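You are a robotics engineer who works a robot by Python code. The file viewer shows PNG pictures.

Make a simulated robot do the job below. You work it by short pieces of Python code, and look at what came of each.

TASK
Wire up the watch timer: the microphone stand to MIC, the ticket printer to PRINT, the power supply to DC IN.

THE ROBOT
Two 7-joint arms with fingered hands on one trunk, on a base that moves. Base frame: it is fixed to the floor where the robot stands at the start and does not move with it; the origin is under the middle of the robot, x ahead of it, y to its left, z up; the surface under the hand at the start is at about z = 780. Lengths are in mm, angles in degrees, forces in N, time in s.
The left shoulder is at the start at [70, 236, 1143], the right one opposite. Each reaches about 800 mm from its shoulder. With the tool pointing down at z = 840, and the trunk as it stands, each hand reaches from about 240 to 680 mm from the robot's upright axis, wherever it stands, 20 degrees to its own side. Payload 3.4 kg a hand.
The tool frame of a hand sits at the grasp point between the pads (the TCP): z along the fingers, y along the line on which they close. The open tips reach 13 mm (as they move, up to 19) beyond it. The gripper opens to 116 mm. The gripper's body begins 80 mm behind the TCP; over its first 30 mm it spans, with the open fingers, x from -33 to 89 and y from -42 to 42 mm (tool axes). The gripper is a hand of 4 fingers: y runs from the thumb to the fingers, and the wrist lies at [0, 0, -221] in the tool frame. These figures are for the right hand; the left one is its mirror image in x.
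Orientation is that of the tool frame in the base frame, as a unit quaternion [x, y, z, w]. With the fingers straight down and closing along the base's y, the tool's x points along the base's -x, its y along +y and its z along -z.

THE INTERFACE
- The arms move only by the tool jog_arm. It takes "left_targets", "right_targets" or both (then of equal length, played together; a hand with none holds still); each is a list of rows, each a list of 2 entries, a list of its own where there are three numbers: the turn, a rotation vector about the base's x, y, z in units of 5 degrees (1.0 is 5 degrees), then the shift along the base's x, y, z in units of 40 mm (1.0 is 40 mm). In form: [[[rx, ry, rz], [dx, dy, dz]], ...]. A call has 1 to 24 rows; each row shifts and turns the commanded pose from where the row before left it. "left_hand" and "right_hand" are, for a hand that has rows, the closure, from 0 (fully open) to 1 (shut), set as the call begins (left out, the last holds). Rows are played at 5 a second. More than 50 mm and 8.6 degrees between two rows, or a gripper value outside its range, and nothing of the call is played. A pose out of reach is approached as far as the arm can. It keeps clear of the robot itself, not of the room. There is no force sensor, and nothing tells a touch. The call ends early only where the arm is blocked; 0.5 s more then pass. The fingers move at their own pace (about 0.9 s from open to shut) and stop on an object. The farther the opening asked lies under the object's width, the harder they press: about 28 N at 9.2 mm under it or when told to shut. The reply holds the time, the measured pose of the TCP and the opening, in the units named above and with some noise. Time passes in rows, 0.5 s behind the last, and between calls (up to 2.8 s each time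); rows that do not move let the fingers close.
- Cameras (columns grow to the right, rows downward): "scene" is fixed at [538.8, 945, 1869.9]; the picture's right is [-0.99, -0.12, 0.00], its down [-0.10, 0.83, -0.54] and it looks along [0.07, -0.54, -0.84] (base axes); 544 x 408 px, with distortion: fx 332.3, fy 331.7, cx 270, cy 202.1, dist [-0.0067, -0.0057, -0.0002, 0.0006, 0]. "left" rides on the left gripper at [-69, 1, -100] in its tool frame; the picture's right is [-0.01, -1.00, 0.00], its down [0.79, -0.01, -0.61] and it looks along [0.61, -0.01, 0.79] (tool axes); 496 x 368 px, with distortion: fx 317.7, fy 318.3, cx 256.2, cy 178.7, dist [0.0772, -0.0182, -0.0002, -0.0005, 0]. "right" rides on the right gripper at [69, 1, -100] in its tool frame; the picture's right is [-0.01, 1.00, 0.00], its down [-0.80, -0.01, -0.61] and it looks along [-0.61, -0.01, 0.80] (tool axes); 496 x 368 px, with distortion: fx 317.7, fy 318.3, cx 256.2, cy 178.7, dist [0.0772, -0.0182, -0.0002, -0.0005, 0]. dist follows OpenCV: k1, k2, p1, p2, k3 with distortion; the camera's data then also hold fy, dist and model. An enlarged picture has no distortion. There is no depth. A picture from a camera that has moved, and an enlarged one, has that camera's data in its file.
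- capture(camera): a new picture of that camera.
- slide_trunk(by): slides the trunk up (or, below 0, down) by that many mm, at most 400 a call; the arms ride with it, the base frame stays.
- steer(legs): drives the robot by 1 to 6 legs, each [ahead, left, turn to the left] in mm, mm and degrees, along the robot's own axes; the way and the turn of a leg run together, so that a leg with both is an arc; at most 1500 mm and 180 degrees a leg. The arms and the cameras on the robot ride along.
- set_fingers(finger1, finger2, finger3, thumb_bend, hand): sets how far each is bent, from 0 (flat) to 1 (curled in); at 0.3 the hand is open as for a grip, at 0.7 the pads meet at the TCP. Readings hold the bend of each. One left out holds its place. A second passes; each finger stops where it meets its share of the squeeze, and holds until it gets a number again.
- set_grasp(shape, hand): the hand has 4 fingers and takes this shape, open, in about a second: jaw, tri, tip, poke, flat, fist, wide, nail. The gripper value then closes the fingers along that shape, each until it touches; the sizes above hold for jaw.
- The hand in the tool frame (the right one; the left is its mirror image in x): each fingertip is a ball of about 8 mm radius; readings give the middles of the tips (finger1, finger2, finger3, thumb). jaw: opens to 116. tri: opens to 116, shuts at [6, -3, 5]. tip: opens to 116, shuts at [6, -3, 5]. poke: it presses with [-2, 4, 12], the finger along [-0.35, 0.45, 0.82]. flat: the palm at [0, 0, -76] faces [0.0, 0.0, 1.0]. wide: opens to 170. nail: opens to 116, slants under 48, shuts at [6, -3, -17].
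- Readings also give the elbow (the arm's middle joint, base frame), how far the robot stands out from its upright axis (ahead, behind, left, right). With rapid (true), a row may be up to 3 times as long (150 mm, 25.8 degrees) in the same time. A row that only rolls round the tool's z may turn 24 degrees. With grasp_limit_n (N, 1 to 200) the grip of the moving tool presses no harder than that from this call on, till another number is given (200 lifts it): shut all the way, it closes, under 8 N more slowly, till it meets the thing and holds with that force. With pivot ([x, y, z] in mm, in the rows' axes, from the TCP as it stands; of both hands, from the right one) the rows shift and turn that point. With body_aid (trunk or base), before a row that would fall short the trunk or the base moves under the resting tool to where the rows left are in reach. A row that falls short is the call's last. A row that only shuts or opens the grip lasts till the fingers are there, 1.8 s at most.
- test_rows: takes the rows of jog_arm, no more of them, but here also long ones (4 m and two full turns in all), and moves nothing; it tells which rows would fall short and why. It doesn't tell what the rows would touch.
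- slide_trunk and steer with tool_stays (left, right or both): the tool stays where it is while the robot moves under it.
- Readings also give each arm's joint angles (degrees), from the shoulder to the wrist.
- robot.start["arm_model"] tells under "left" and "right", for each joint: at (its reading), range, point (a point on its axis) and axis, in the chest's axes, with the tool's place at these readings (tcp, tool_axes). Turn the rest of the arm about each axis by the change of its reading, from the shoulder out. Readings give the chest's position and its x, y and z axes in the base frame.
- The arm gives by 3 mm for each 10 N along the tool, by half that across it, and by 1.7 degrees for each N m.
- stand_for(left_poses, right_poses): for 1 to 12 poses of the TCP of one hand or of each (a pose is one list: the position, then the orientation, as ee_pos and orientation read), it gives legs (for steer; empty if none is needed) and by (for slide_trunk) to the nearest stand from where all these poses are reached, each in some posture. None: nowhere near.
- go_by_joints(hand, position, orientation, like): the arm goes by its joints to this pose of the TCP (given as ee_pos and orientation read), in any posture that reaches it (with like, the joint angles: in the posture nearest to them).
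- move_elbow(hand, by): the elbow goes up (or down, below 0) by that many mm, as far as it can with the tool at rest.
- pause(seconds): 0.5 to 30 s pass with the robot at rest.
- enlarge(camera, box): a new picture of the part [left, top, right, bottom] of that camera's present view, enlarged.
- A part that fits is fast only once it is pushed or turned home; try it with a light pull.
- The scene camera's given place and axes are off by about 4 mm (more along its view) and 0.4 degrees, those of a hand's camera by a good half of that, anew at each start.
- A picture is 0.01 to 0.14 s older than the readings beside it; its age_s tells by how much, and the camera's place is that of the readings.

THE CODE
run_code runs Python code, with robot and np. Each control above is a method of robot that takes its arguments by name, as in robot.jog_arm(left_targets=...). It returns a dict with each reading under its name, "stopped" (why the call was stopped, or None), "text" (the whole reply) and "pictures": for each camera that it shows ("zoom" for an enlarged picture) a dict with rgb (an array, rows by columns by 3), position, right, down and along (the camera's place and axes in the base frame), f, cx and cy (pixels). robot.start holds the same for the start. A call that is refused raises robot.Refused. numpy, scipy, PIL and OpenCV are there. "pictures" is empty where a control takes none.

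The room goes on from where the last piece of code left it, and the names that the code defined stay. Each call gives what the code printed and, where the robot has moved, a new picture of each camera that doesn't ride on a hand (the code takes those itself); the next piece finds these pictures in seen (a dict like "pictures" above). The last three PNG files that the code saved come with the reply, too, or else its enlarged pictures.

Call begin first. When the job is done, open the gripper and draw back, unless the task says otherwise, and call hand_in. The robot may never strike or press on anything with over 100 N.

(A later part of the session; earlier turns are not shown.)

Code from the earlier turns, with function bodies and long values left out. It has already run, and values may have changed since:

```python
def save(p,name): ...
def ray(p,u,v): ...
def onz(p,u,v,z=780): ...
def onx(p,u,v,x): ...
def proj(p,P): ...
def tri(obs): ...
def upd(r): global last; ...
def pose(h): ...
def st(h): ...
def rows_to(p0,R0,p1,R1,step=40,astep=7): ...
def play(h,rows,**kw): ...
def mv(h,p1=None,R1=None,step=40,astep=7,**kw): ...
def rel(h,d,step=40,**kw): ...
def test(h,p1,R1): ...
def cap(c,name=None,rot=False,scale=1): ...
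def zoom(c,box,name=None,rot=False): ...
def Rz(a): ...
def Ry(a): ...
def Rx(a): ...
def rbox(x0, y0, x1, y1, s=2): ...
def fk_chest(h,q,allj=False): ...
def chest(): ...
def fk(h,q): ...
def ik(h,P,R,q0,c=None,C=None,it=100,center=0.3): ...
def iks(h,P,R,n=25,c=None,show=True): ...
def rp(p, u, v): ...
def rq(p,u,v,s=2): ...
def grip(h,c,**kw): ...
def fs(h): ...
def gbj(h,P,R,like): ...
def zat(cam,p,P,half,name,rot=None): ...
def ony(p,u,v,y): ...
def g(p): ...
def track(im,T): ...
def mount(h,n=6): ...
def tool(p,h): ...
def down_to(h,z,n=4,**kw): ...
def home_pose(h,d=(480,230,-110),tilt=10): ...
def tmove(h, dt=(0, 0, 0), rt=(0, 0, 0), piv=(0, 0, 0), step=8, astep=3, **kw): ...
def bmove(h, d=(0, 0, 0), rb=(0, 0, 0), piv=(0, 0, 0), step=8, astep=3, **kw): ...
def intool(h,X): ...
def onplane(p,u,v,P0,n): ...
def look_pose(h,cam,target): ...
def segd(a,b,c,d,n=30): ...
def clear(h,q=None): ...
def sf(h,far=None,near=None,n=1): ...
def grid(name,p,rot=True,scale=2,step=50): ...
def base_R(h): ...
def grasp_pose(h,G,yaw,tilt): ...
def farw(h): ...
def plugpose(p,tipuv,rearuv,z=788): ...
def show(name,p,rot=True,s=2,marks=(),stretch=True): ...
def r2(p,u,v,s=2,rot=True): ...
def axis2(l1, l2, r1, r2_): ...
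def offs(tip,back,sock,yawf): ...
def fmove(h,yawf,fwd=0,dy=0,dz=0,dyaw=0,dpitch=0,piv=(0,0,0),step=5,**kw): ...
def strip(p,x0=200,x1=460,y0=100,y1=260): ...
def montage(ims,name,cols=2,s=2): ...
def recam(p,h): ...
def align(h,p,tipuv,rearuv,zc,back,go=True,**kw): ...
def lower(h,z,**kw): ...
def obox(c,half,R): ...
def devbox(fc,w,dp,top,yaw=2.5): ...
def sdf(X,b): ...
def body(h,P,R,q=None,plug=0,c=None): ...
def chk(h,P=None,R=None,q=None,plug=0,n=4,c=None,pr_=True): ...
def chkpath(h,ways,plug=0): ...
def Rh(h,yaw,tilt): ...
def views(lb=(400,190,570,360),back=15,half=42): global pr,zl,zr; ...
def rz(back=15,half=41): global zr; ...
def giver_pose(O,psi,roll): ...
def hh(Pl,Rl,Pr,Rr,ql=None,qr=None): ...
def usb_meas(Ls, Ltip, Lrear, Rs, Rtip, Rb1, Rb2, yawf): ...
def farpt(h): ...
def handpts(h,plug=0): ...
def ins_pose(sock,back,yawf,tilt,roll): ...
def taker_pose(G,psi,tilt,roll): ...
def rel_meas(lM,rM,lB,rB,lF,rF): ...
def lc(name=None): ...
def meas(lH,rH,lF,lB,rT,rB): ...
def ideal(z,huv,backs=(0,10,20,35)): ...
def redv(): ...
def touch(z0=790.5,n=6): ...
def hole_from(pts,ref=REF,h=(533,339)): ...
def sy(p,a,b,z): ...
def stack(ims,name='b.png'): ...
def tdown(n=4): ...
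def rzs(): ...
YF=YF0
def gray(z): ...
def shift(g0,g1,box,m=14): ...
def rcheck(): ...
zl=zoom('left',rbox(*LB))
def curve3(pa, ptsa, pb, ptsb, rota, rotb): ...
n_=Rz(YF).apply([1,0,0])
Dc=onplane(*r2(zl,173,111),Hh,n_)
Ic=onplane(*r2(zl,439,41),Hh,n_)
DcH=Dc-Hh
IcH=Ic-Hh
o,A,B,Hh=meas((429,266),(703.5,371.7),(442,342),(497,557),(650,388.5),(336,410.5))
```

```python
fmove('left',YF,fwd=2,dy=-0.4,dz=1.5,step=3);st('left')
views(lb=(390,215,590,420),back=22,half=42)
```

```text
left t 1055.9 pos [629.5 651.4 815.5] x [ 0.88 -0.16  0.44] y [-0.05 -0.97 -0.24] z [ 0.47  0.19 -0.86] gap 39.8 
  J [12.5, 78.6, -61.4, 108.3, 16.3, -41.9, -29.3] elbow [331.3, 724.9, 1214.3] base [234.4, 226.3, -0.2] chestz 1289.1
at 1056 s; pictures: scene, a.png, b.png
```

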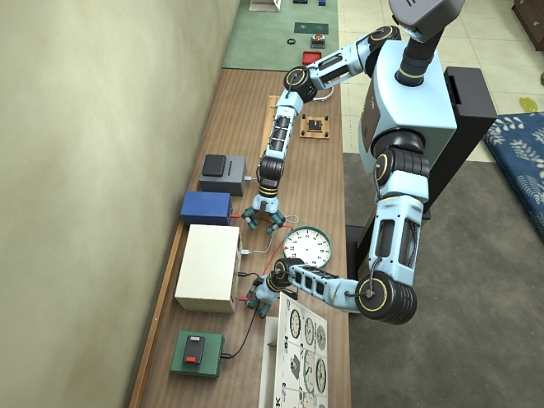

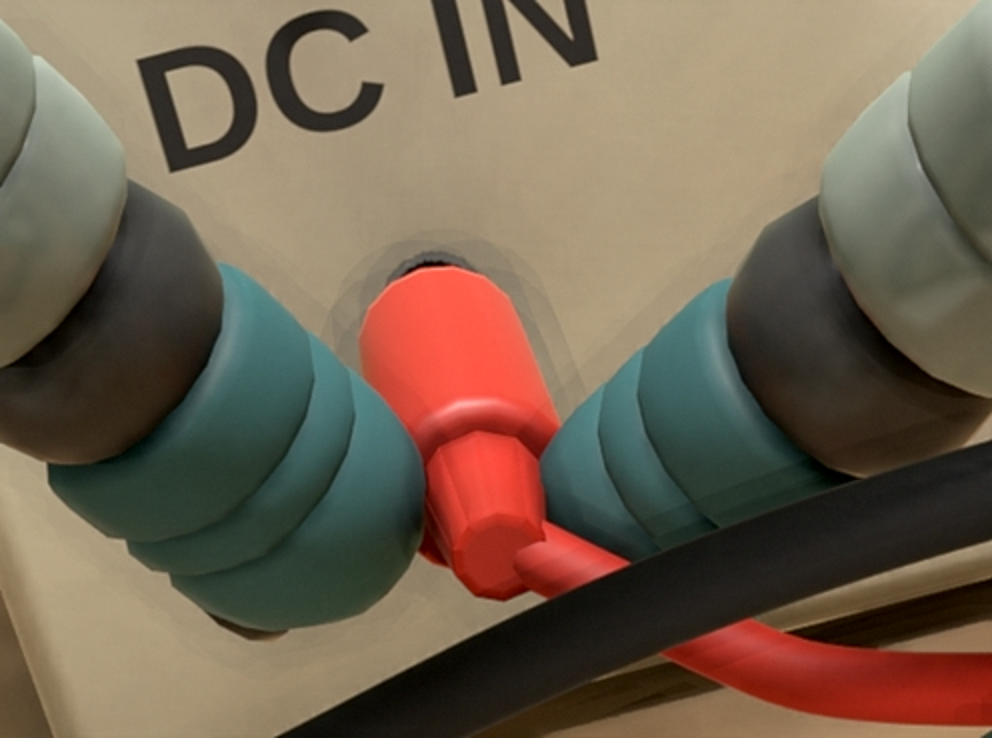

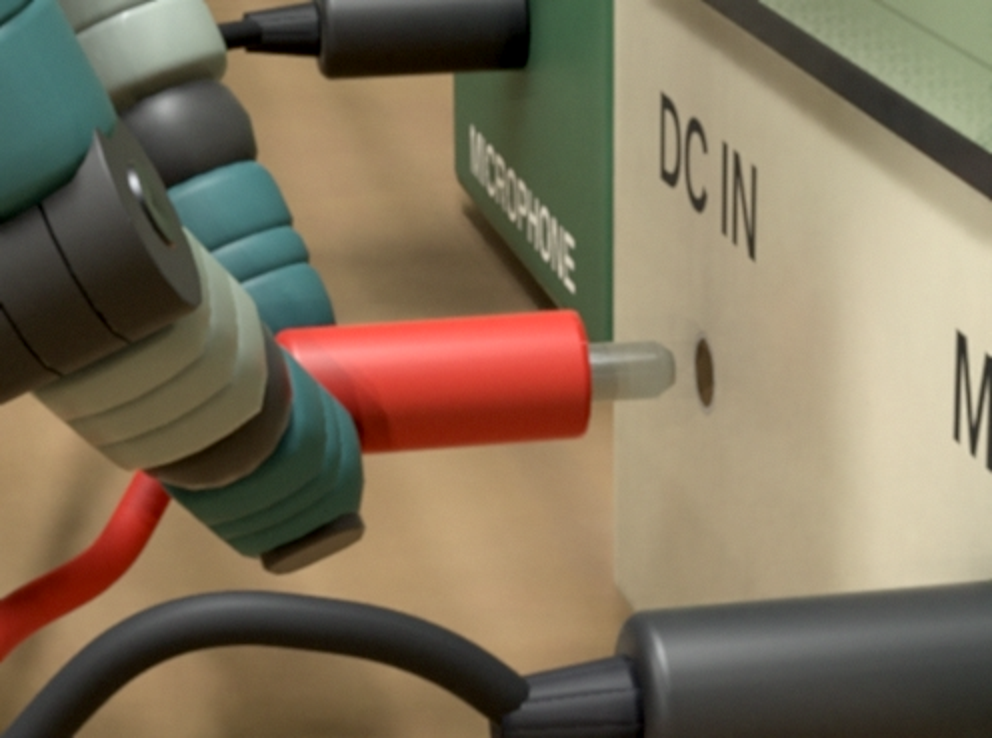

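```python
def holeL(Duv,Iuv):
    a=onplane(*r2(zl,*Duv),Hh,n_)-DcH;b=onplane(*r2(zl,*Iuv),Hh,n_)-IcH
    u,v=proj(zl,(a+b)/2);H,W=zl['rgb'].shape[:2]
    return ((W-1-u+.5)*2-.5,(H-1-v+.5)*2-.5)
lH=holeL((171,172),(456,98));print(lH)
o,A,B,Hh=meas(lH,(704.5,372.5),(440.5,342),(498,557),(675,366.5),(362,389))
tipT=intool('left',A)
```

```text
(np.float64(436.7265997047724), np.float64(302.6827128517423))
hole [688.62 648.64 819.37] [0.65, 0.65]
tip [686.04 649.14 820.61] tool [52.54 -1.94 21.56]
{'gap': 2.75, 'dy': -0.47, 'dz': -0.64, 'yaw': 0.43, 'pitch': 0.16}
at 1056 s; pictures: none, as the robot has not moved
```

```python
fmove('left',YF,fwd=1.3,dy=-0.6,dz=-0.55,step=3);st('left')
views(lb=(390,215,590,420),back=22,half=42)
```

```text
left t 1056.5 pos [630.9 648.3 816. ] x [ 0.88 -0.16  0.44] y [-0.05 -0.97 -0.24] z [ 0.47  0.19 -0.86] gap 39.8 
  J [12.6, 78.2, -61.4, 108.1, 16.4, -42.1, -29.6] elbow [334.0, 728.0, 1212.7] base [234.4, 226.3, -0.2] chestz 1289.1
at 1057 s; pictures: scene, a.png, b.png
```

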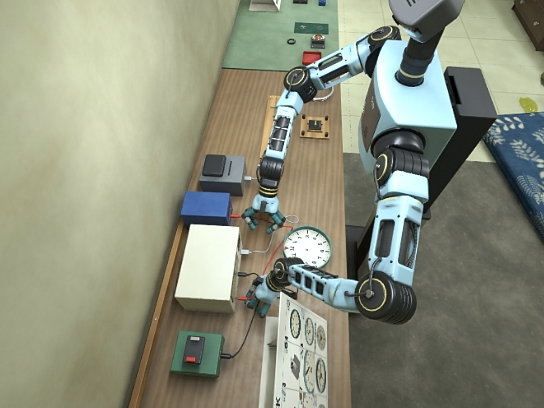

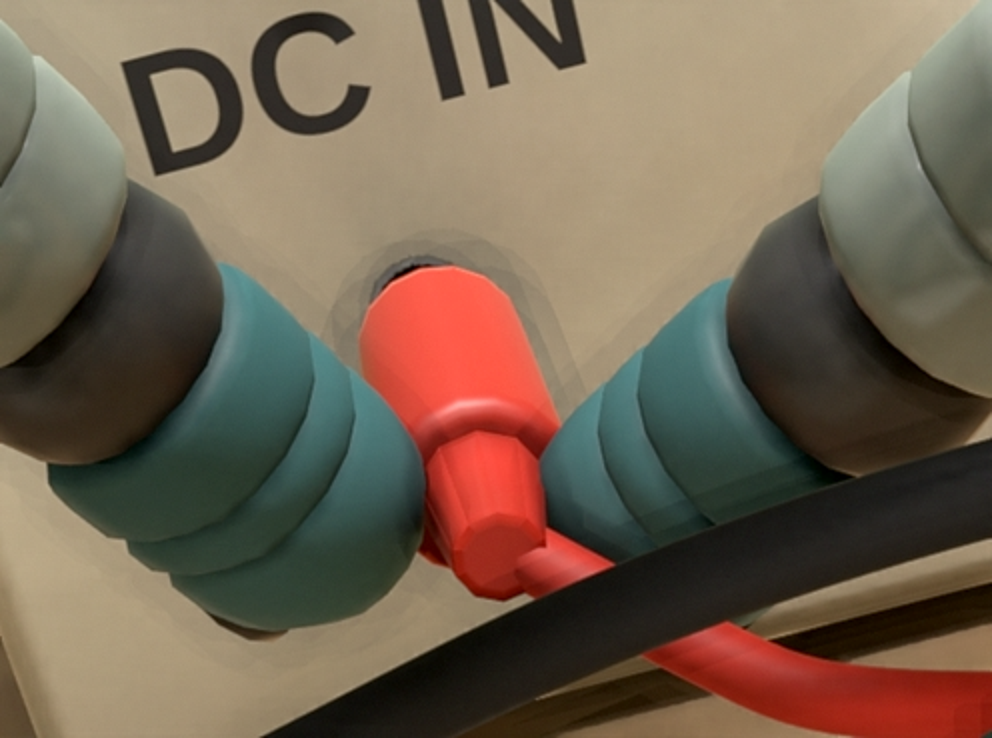

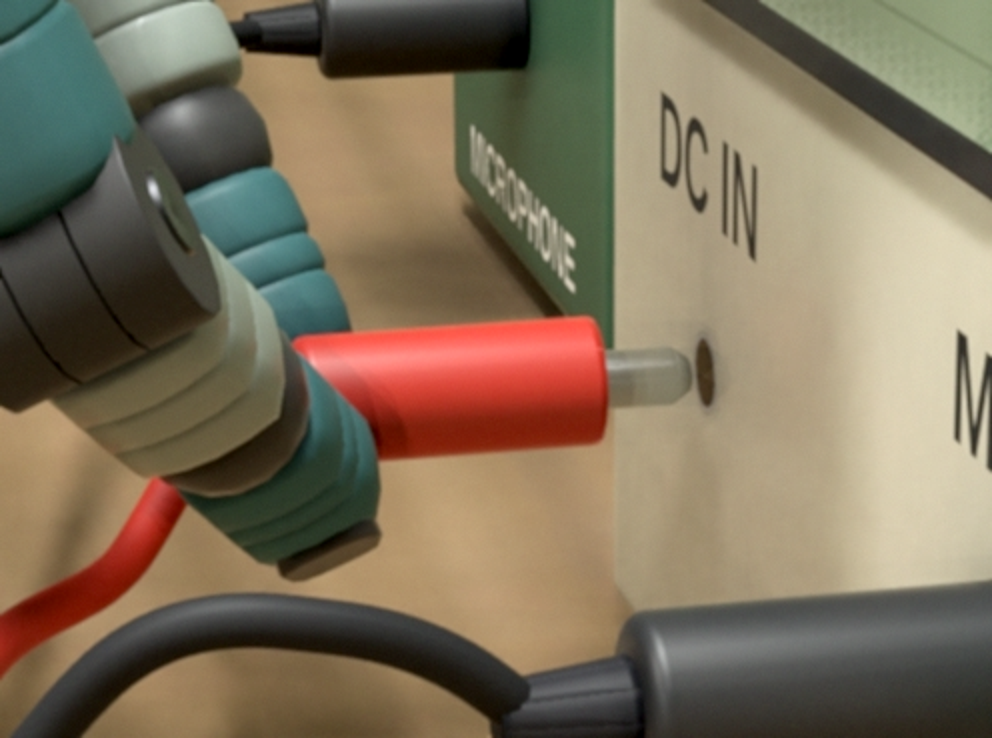

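```python
lH=holeL((157,175.5),(443,100.5));print(lH)
o,A,B,Hh=meas(lH,(705,372.5),(440.5,342),(498,557),(692,374),(380,396))
tipT=intool('left',A)
```

```text
(np.float64(423.1018785125252), np.float64(305.6956452728877))
hole [688.49 648.17 819.32] [0.43, 0.43]
tip [687.22 647.65 819.83] tool [51.52 -3.18 22.86]
{'gap': 1.41, 'dy': 0.56, 'dz': -0.11, 'yaw': 0.57, 'pitch': 0.01}
at 1057 s; pictures: none, as the robot has not moved
```

```python
fmove('left',YF,fwd=1.2,dy=0.45,dz=0.0,step=3);st('left')
views(lb=(390,215,590,420),back=22,half=42)
```

```text
left t 1057.1 pos [630.9 649.4 815.2] x [ 0.88 -0.16  0.44] y [-0.05 -0.97 -0.24] z [ 0.47  0.19 -0.86] gap 39.8 
  J [12.8, 78.1, -61.3, 107.9, 16.7, -42.0, -29.8] elbow [334.0, 728.0, 1212.7] base [234.4, 226.3, -0.2] chestz 1289.1
at 1057 s; pictures: scene, a.png, b.png
```

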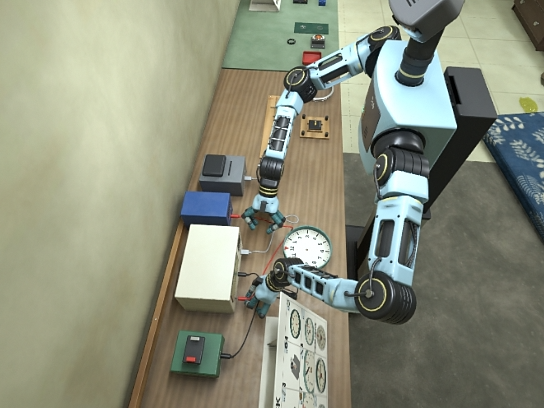

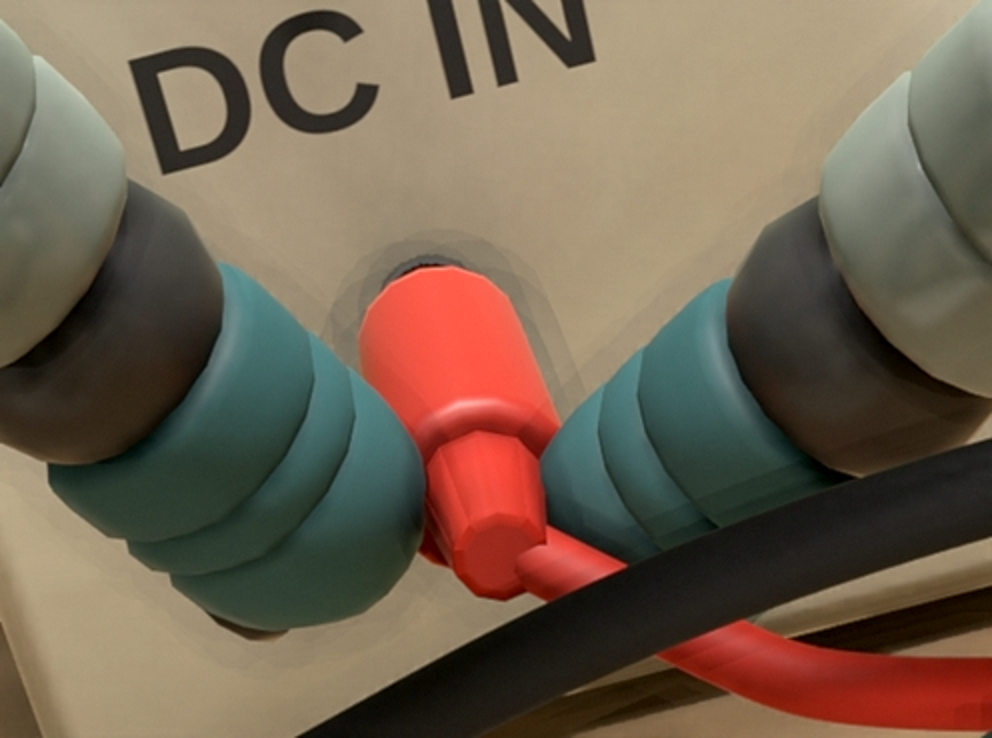

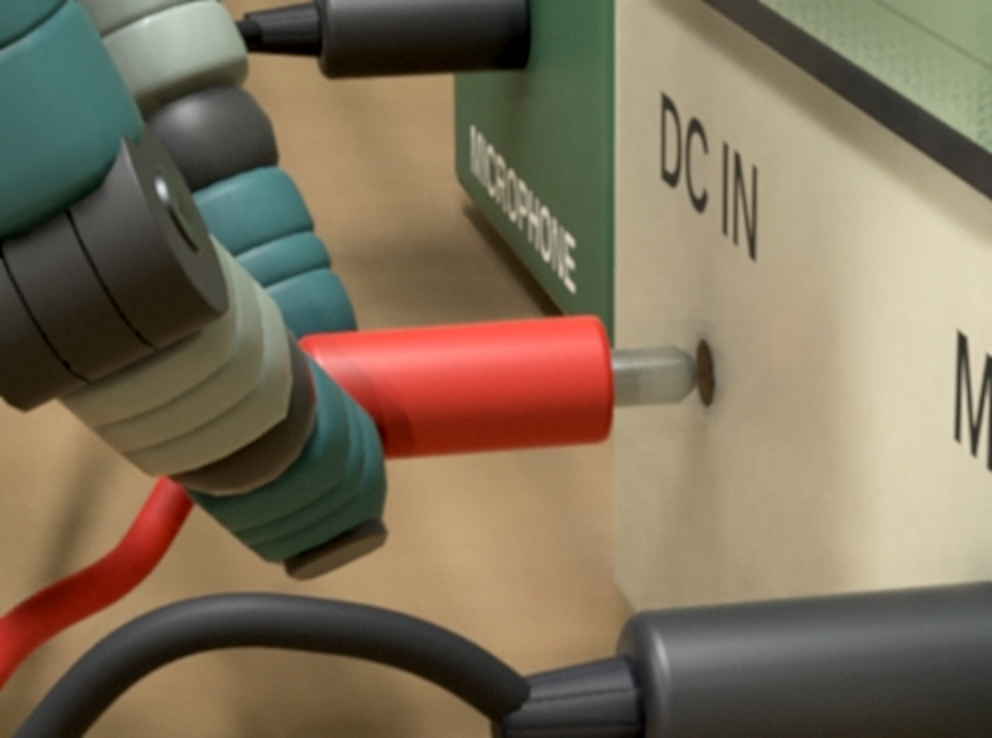

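```python
lH=holeL((164,174.5),(452,99));print(lH)
o,A,B,Hh=meas(lH,(705.5,372.5),(440,342),(498,557),(698,373),(386,395))
ims=[]
for i in range(2):
    fmove('left',YF,fwd=1.3,step=3);print(pose('left')[0]);ims.append(rzs())
stack(ims,'c.png')
views(lb=(390,215,590,420),back=22,half=42)
```

```text
(np.float64(432.2320149585512), np.float64(306.3120460885806))
hole [688.14 647.44 819.02] [0.1, 0.1]
tip [687.41 647.51 818.89] tool [51.81 -2.09 22.85]
{'gap': 0.69, 'dy': -0.12, 'dz': 0.04, 'yaw': 0.64, 'pitch': -0.0}
[633.7 649.9 816.1]
[633.4 650.7 815.9]
at 1058 s; pictures: scene, c.png, a.png, b.png
```

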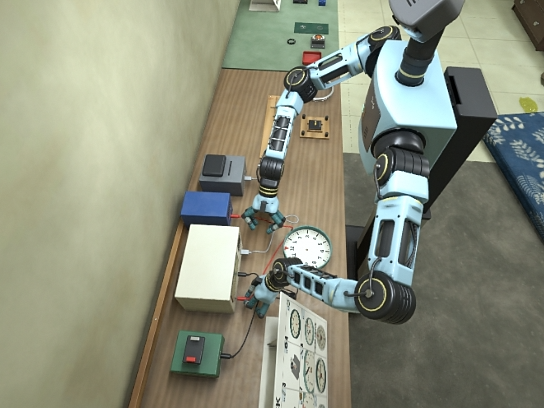

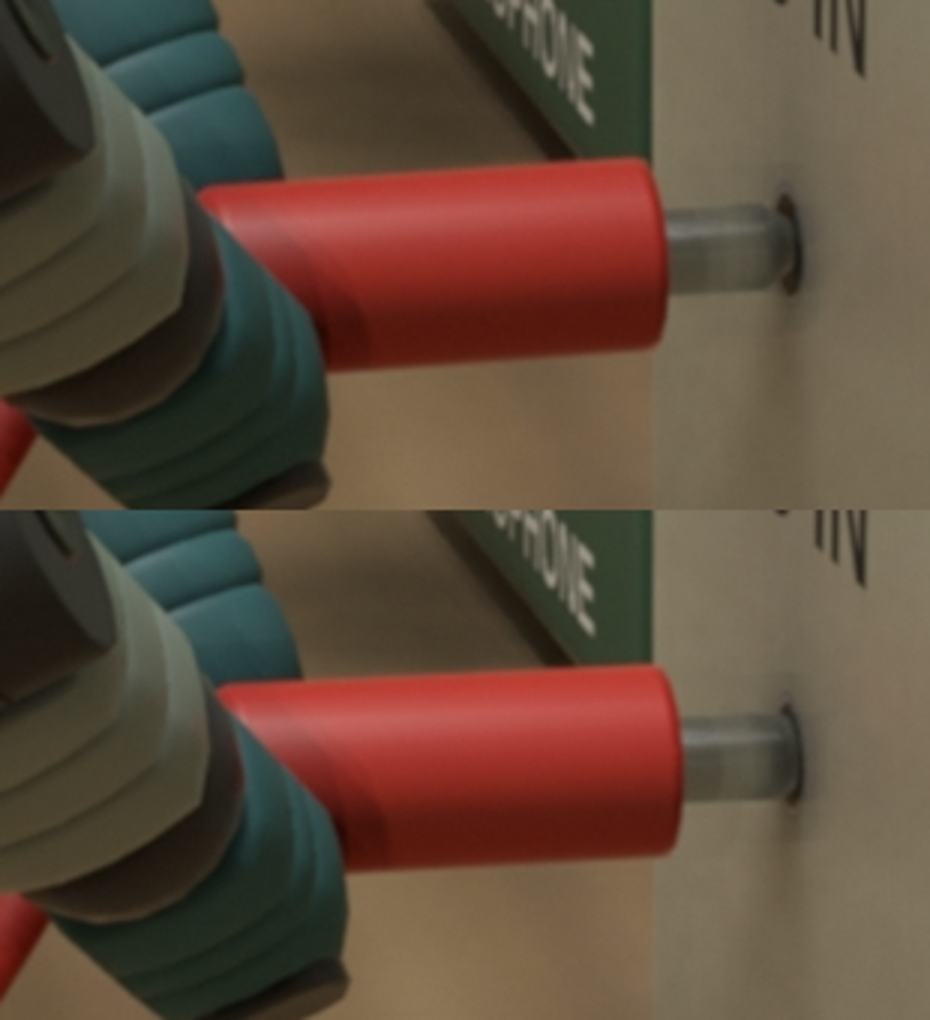

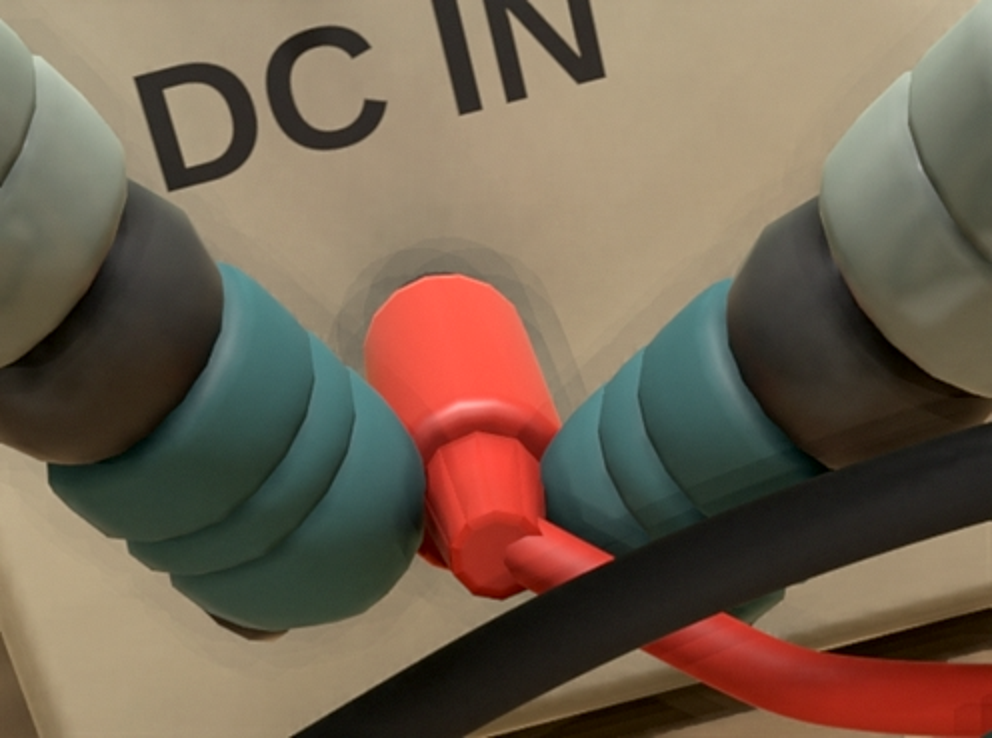

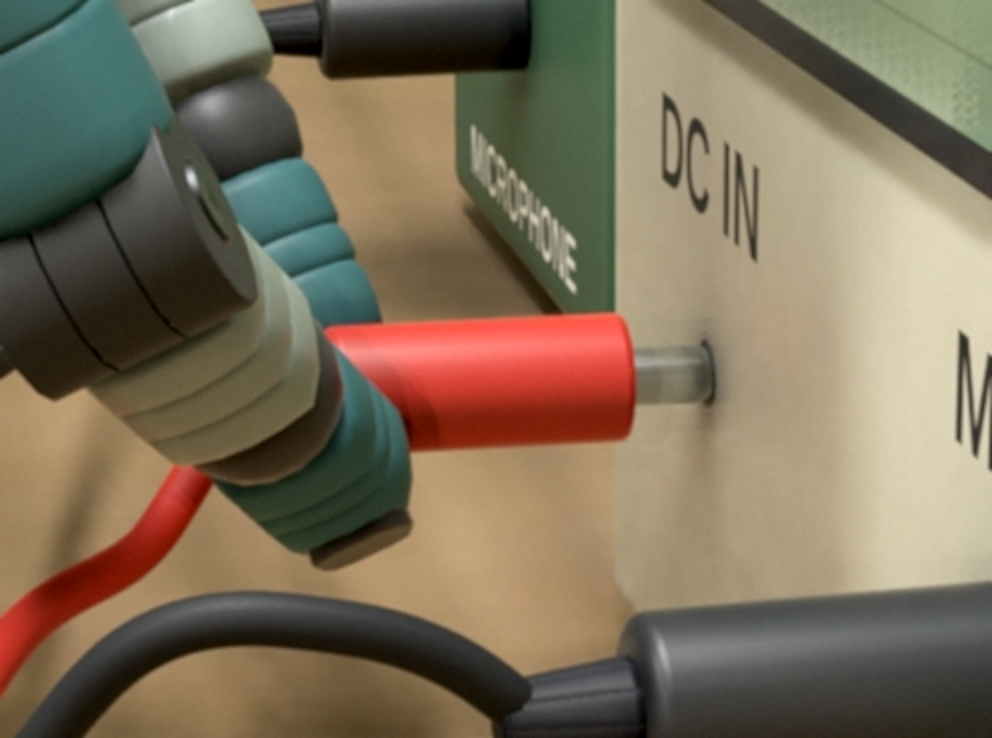

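```python
ims=[]
fmove('left',YF,fwd=1.5,dz=-0.7,dy=-0.15,step=3);print(pose('left')[0]);ims.append(rzs())
fmove('left',YF,fwd=1.8,step=3);print(pose('left')[0]);ims.append(rzs())
stack(ims,'c.png');fs('left');chk('left')
views(lb=(390,215,590,420),back=22,half=42)
```

```text
[635.2 649.7 815.9]
[636.2 649.7 816.8]
left fingers gap 39.8 bend [0.59, 0.67, 0.69, 0.48] tips [[-18.8, 26.4, -13.9], [18.5, 12.3, 5.9], [18.5, -10.0, 4.1], [-18.9, -26.4, -14.3]]
[(9, 'plugA', 'fpip'), (12, 'sign', 'fore'), (13, 'sign', 'wrist'), (22, 'timer', 'ftip')]
at 1059 s; pictures: scene, c.png, a.png, b.png
```

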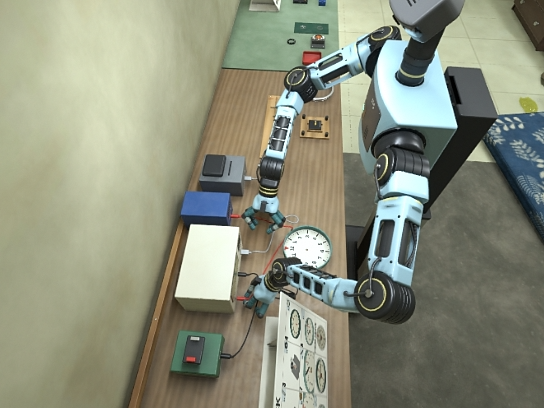

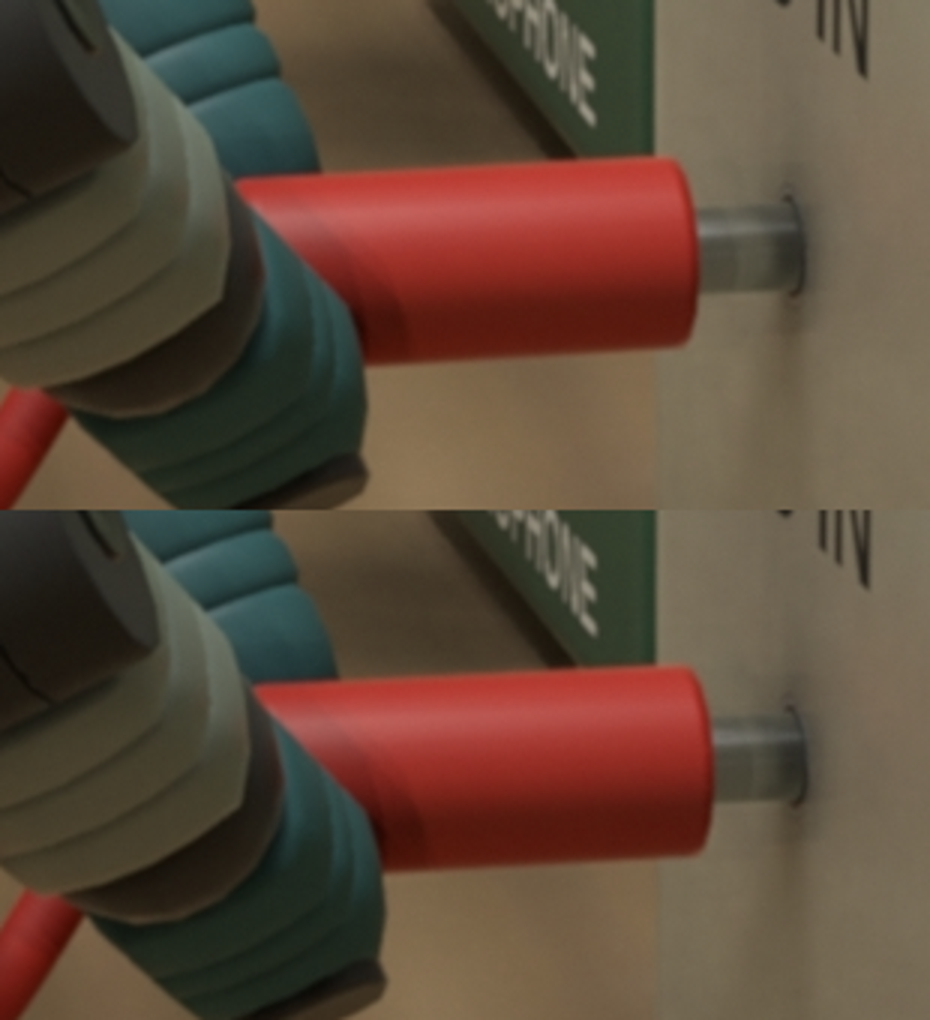

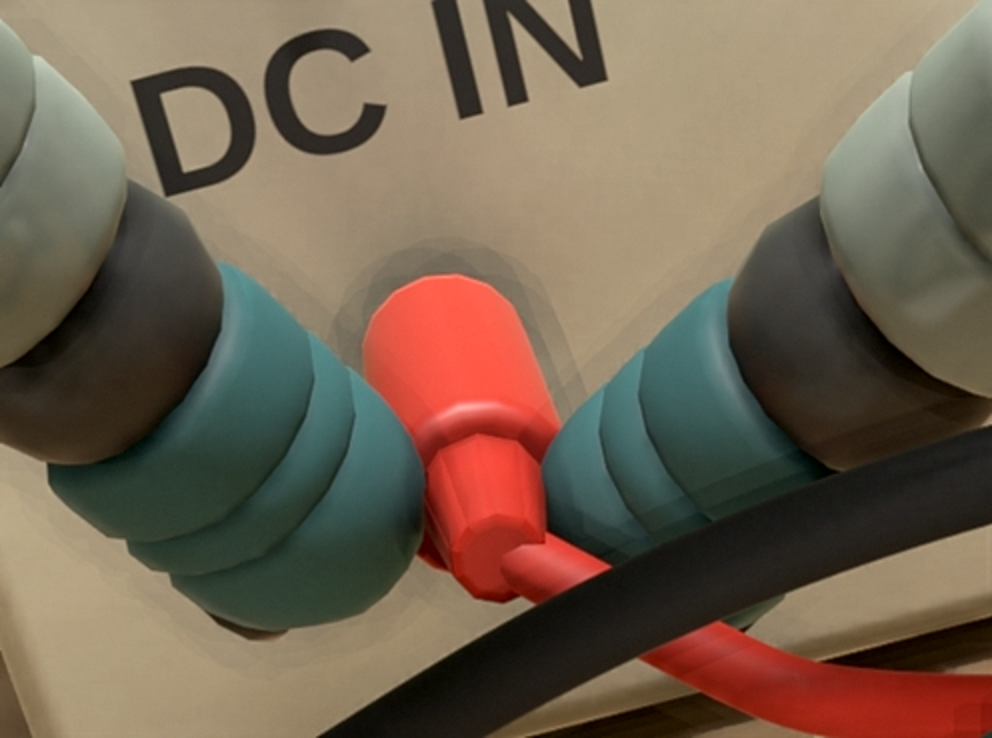

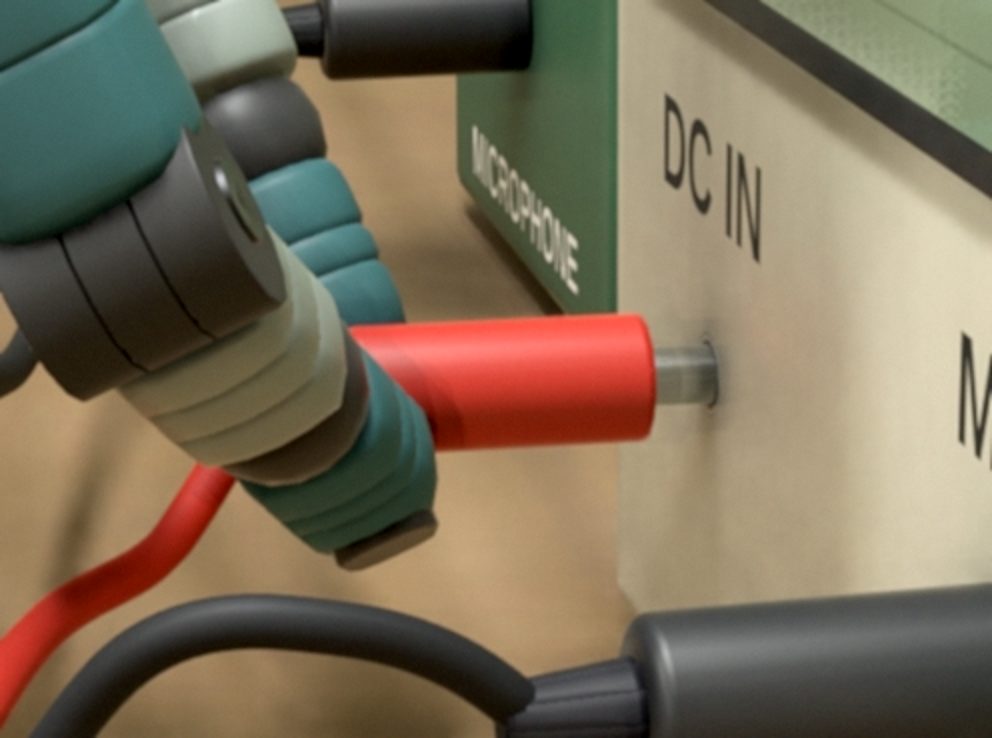

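```python
ims=[]
fmove('left',YF,fwd=2,dz=-0.7,step=3);print(pose('left')[0]);ims.append(rzs())
fmove('left',YF,fwd=2,dz=-0.25,step=3);print(pose('left')[0]);ims.append(rzs())
stack(ims,'c.png');fs('left')
views(lb=(390,215,590,420),back=22,half=42)
```

```text
[637.3 651.  815.7]
[638.7 649.5 813.9]
left fingers gap 39.8 bend [0.59, 0.67, 0.69, 0.48] tips [[-18.8, 26.4, -13.9], [18.5, 12.3, 5.9], [18.5, -10.0, 4.1], [-18.9, -26.4, -14.3]]
at 1060 s; pictures: scene, c.png, a.png, b.png
```

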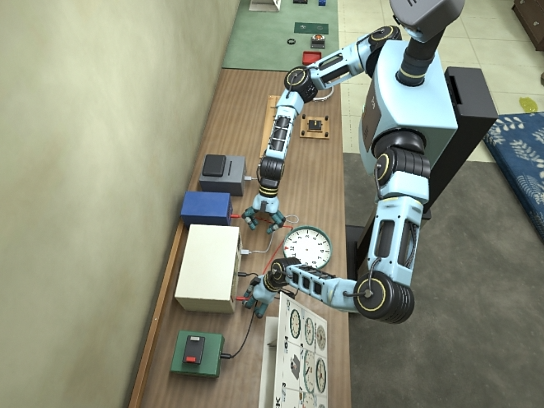

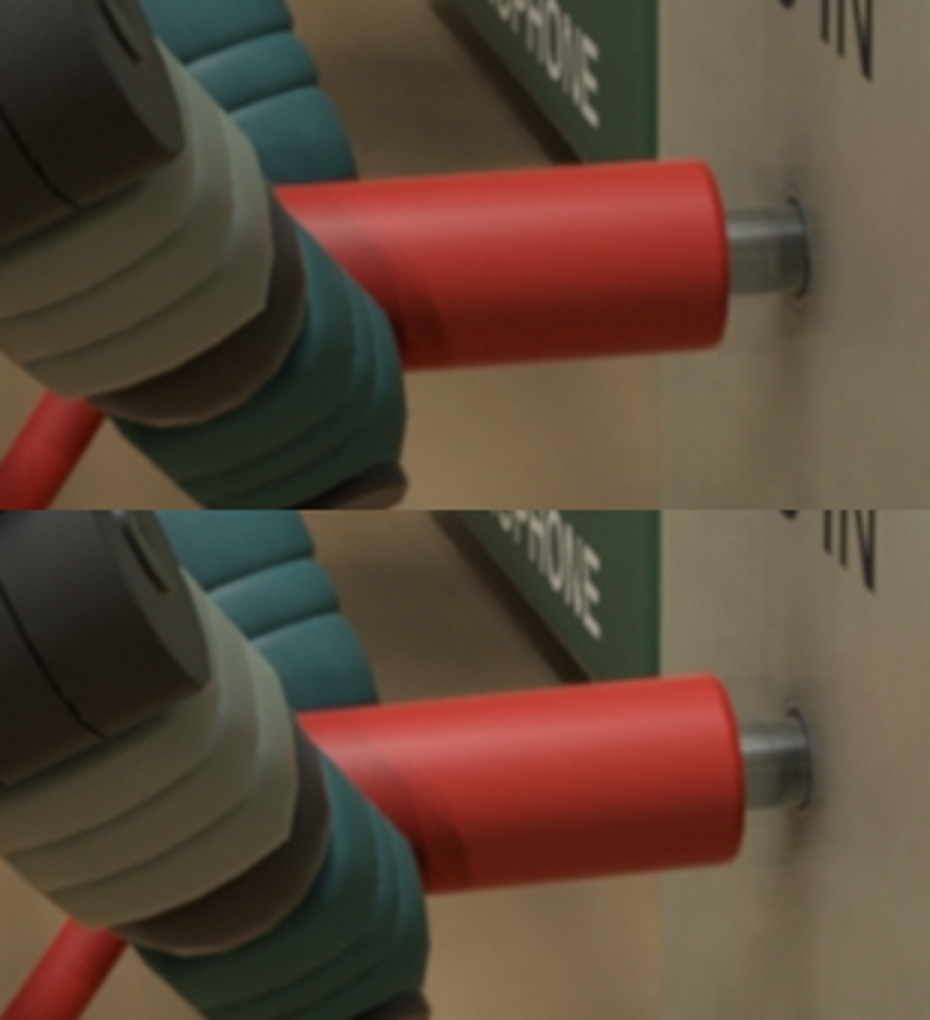

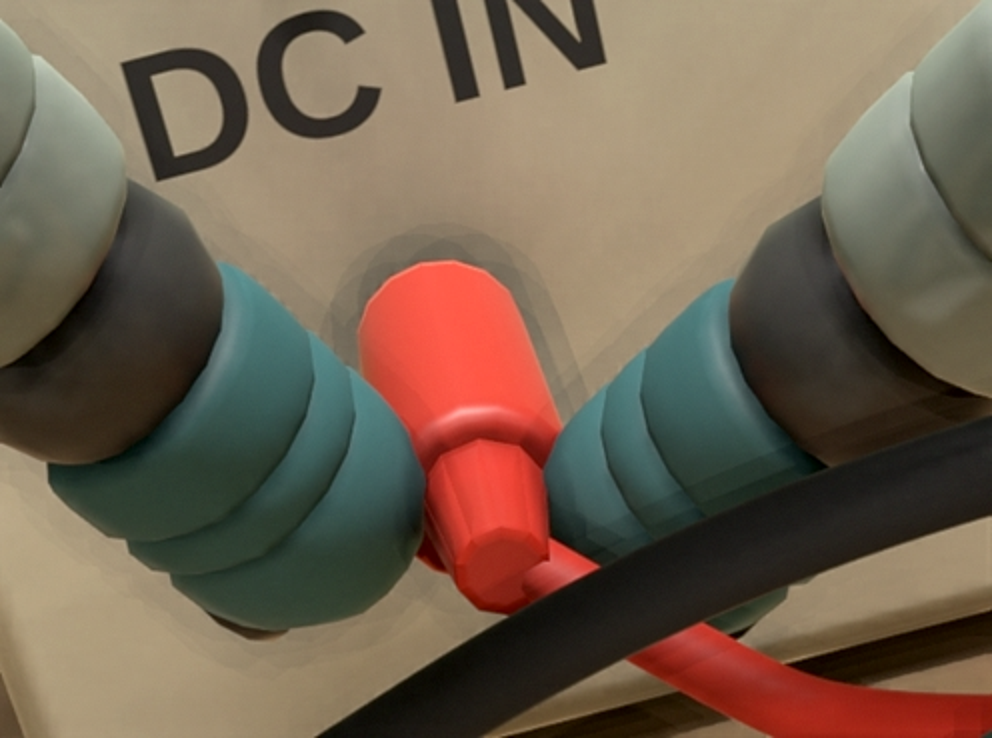

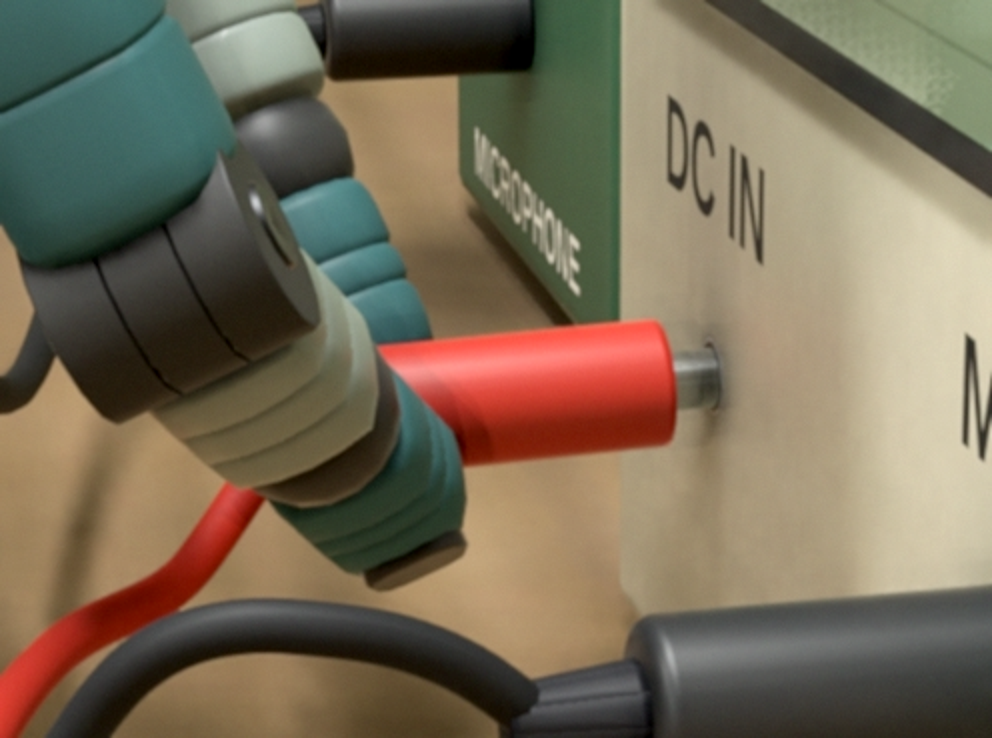

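```python
ims=[]
fmove('left',YF,fwd=2,dz=0.3,step=3);print(pose('left')[0]);ims.append(rzs())
fmove('left',YF,fwd=1.5,dz=0.0,step=3);print(pose('left')[0]);ims.append(rzs())
stack(ims,'c.png');fs('left');chk('left')
views(lb=(390,215,590,420),back=22,half=42)
```

```text
[639.4 649.8 813.3]
[640.4 650.  814.5]
left fingers gap 39.8 bend [0.59, 0.67, 0.69, 0.48] tips [[-18.8, 26.4, -13.9], [18.5, 12.3, 5.9], [18.5, -10.0, 4.1], [-18.9, -26.4, -14.3]]
[(7, 'plugA', 'fpip'), (11, 'sign', 'fore'), (13, 'sign', 'wrist'), (18, 'timer', 'ftip')]
at 1061 s; pictures: scene, c.png, a.png, b.png
```

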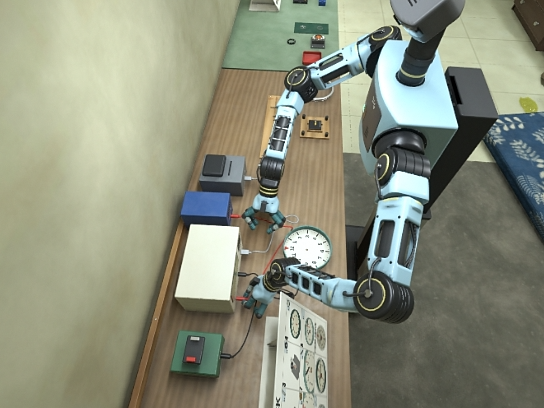

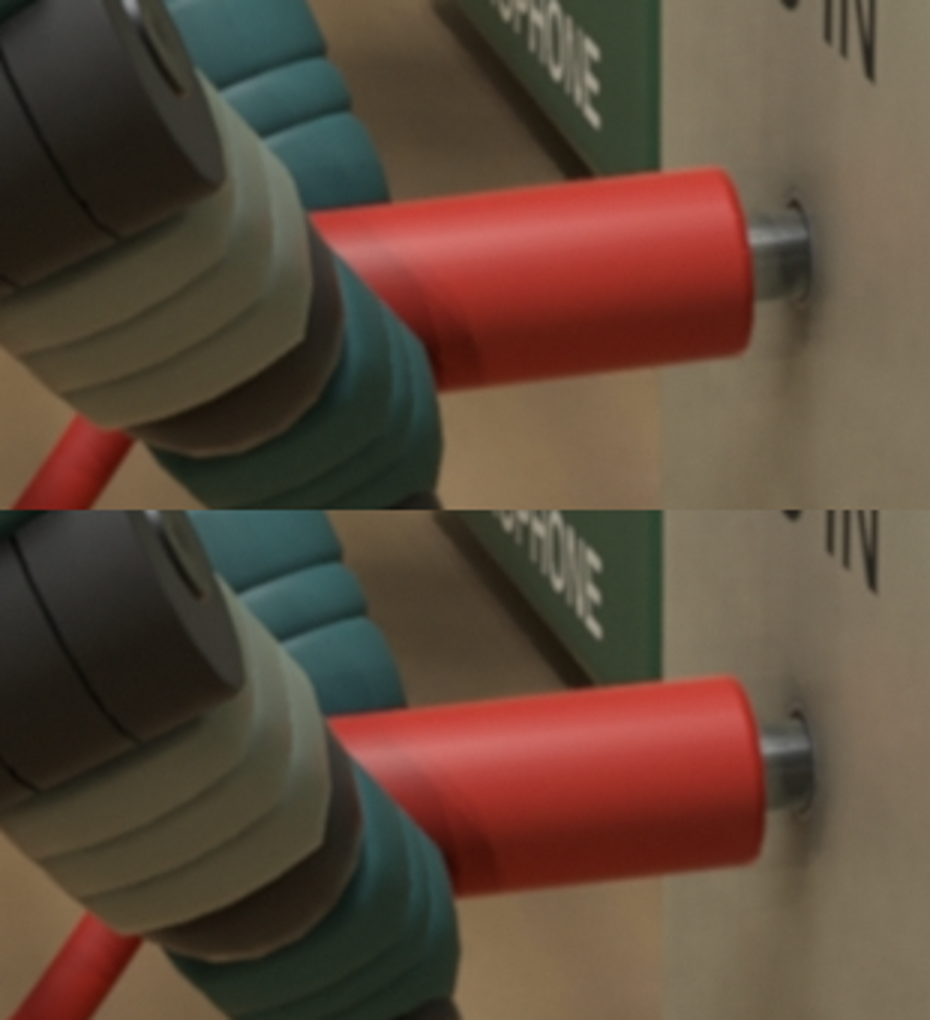

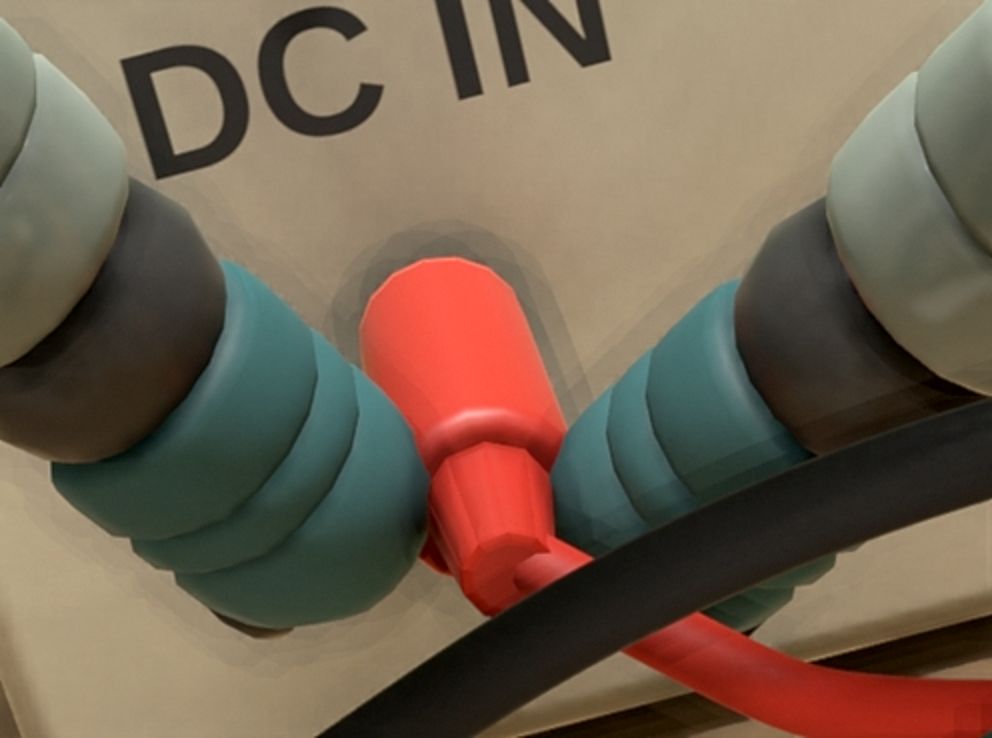

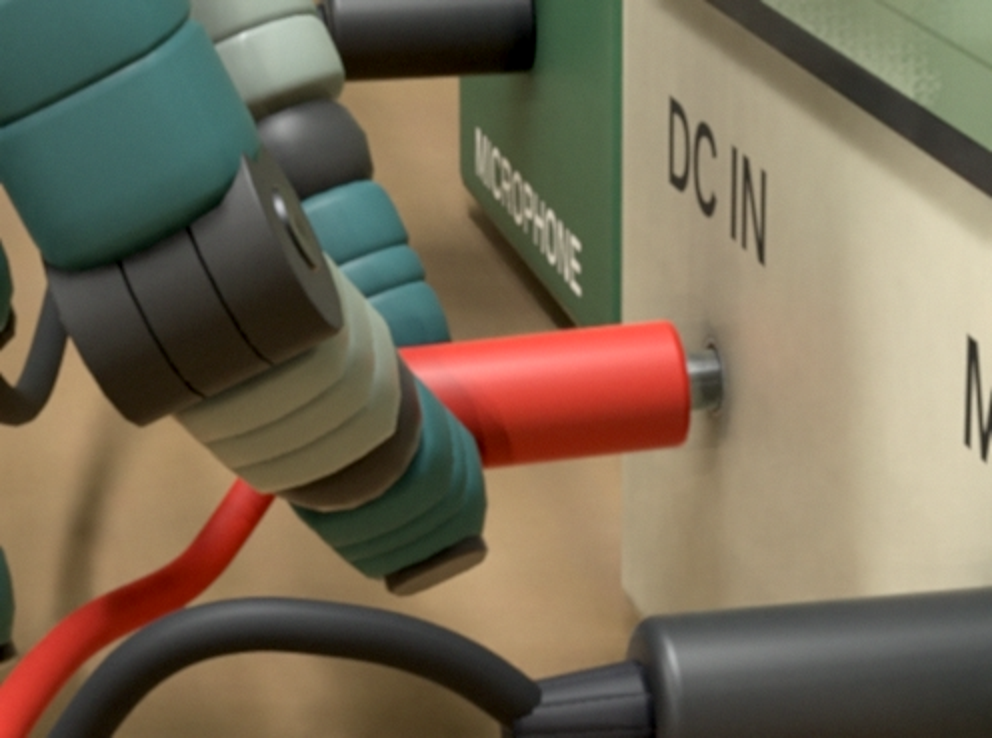

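```python
ims=[]
fmove('left',YF,fwd=1.2,dz=0.7,step=3);print(pose('left')[0]);ims.append(rzs())
stack(ims,'c.png');fs('left')
views(lb=(390,215,590,420),back=22,half=42)
```

```text
[642.8 650.3 815.2]
left fingers gap 39.8 bend [0.59, 0.67, 0.69, 0.48] tips [[-18.8, 26.4, -13.9], [18.5, 12.3, 5.9], [18.5, -10.0, 4.1], [-18.9, -26.4, -14.3]]
at 1062 s; pictures: scene, c.png, a.png, b.png
```

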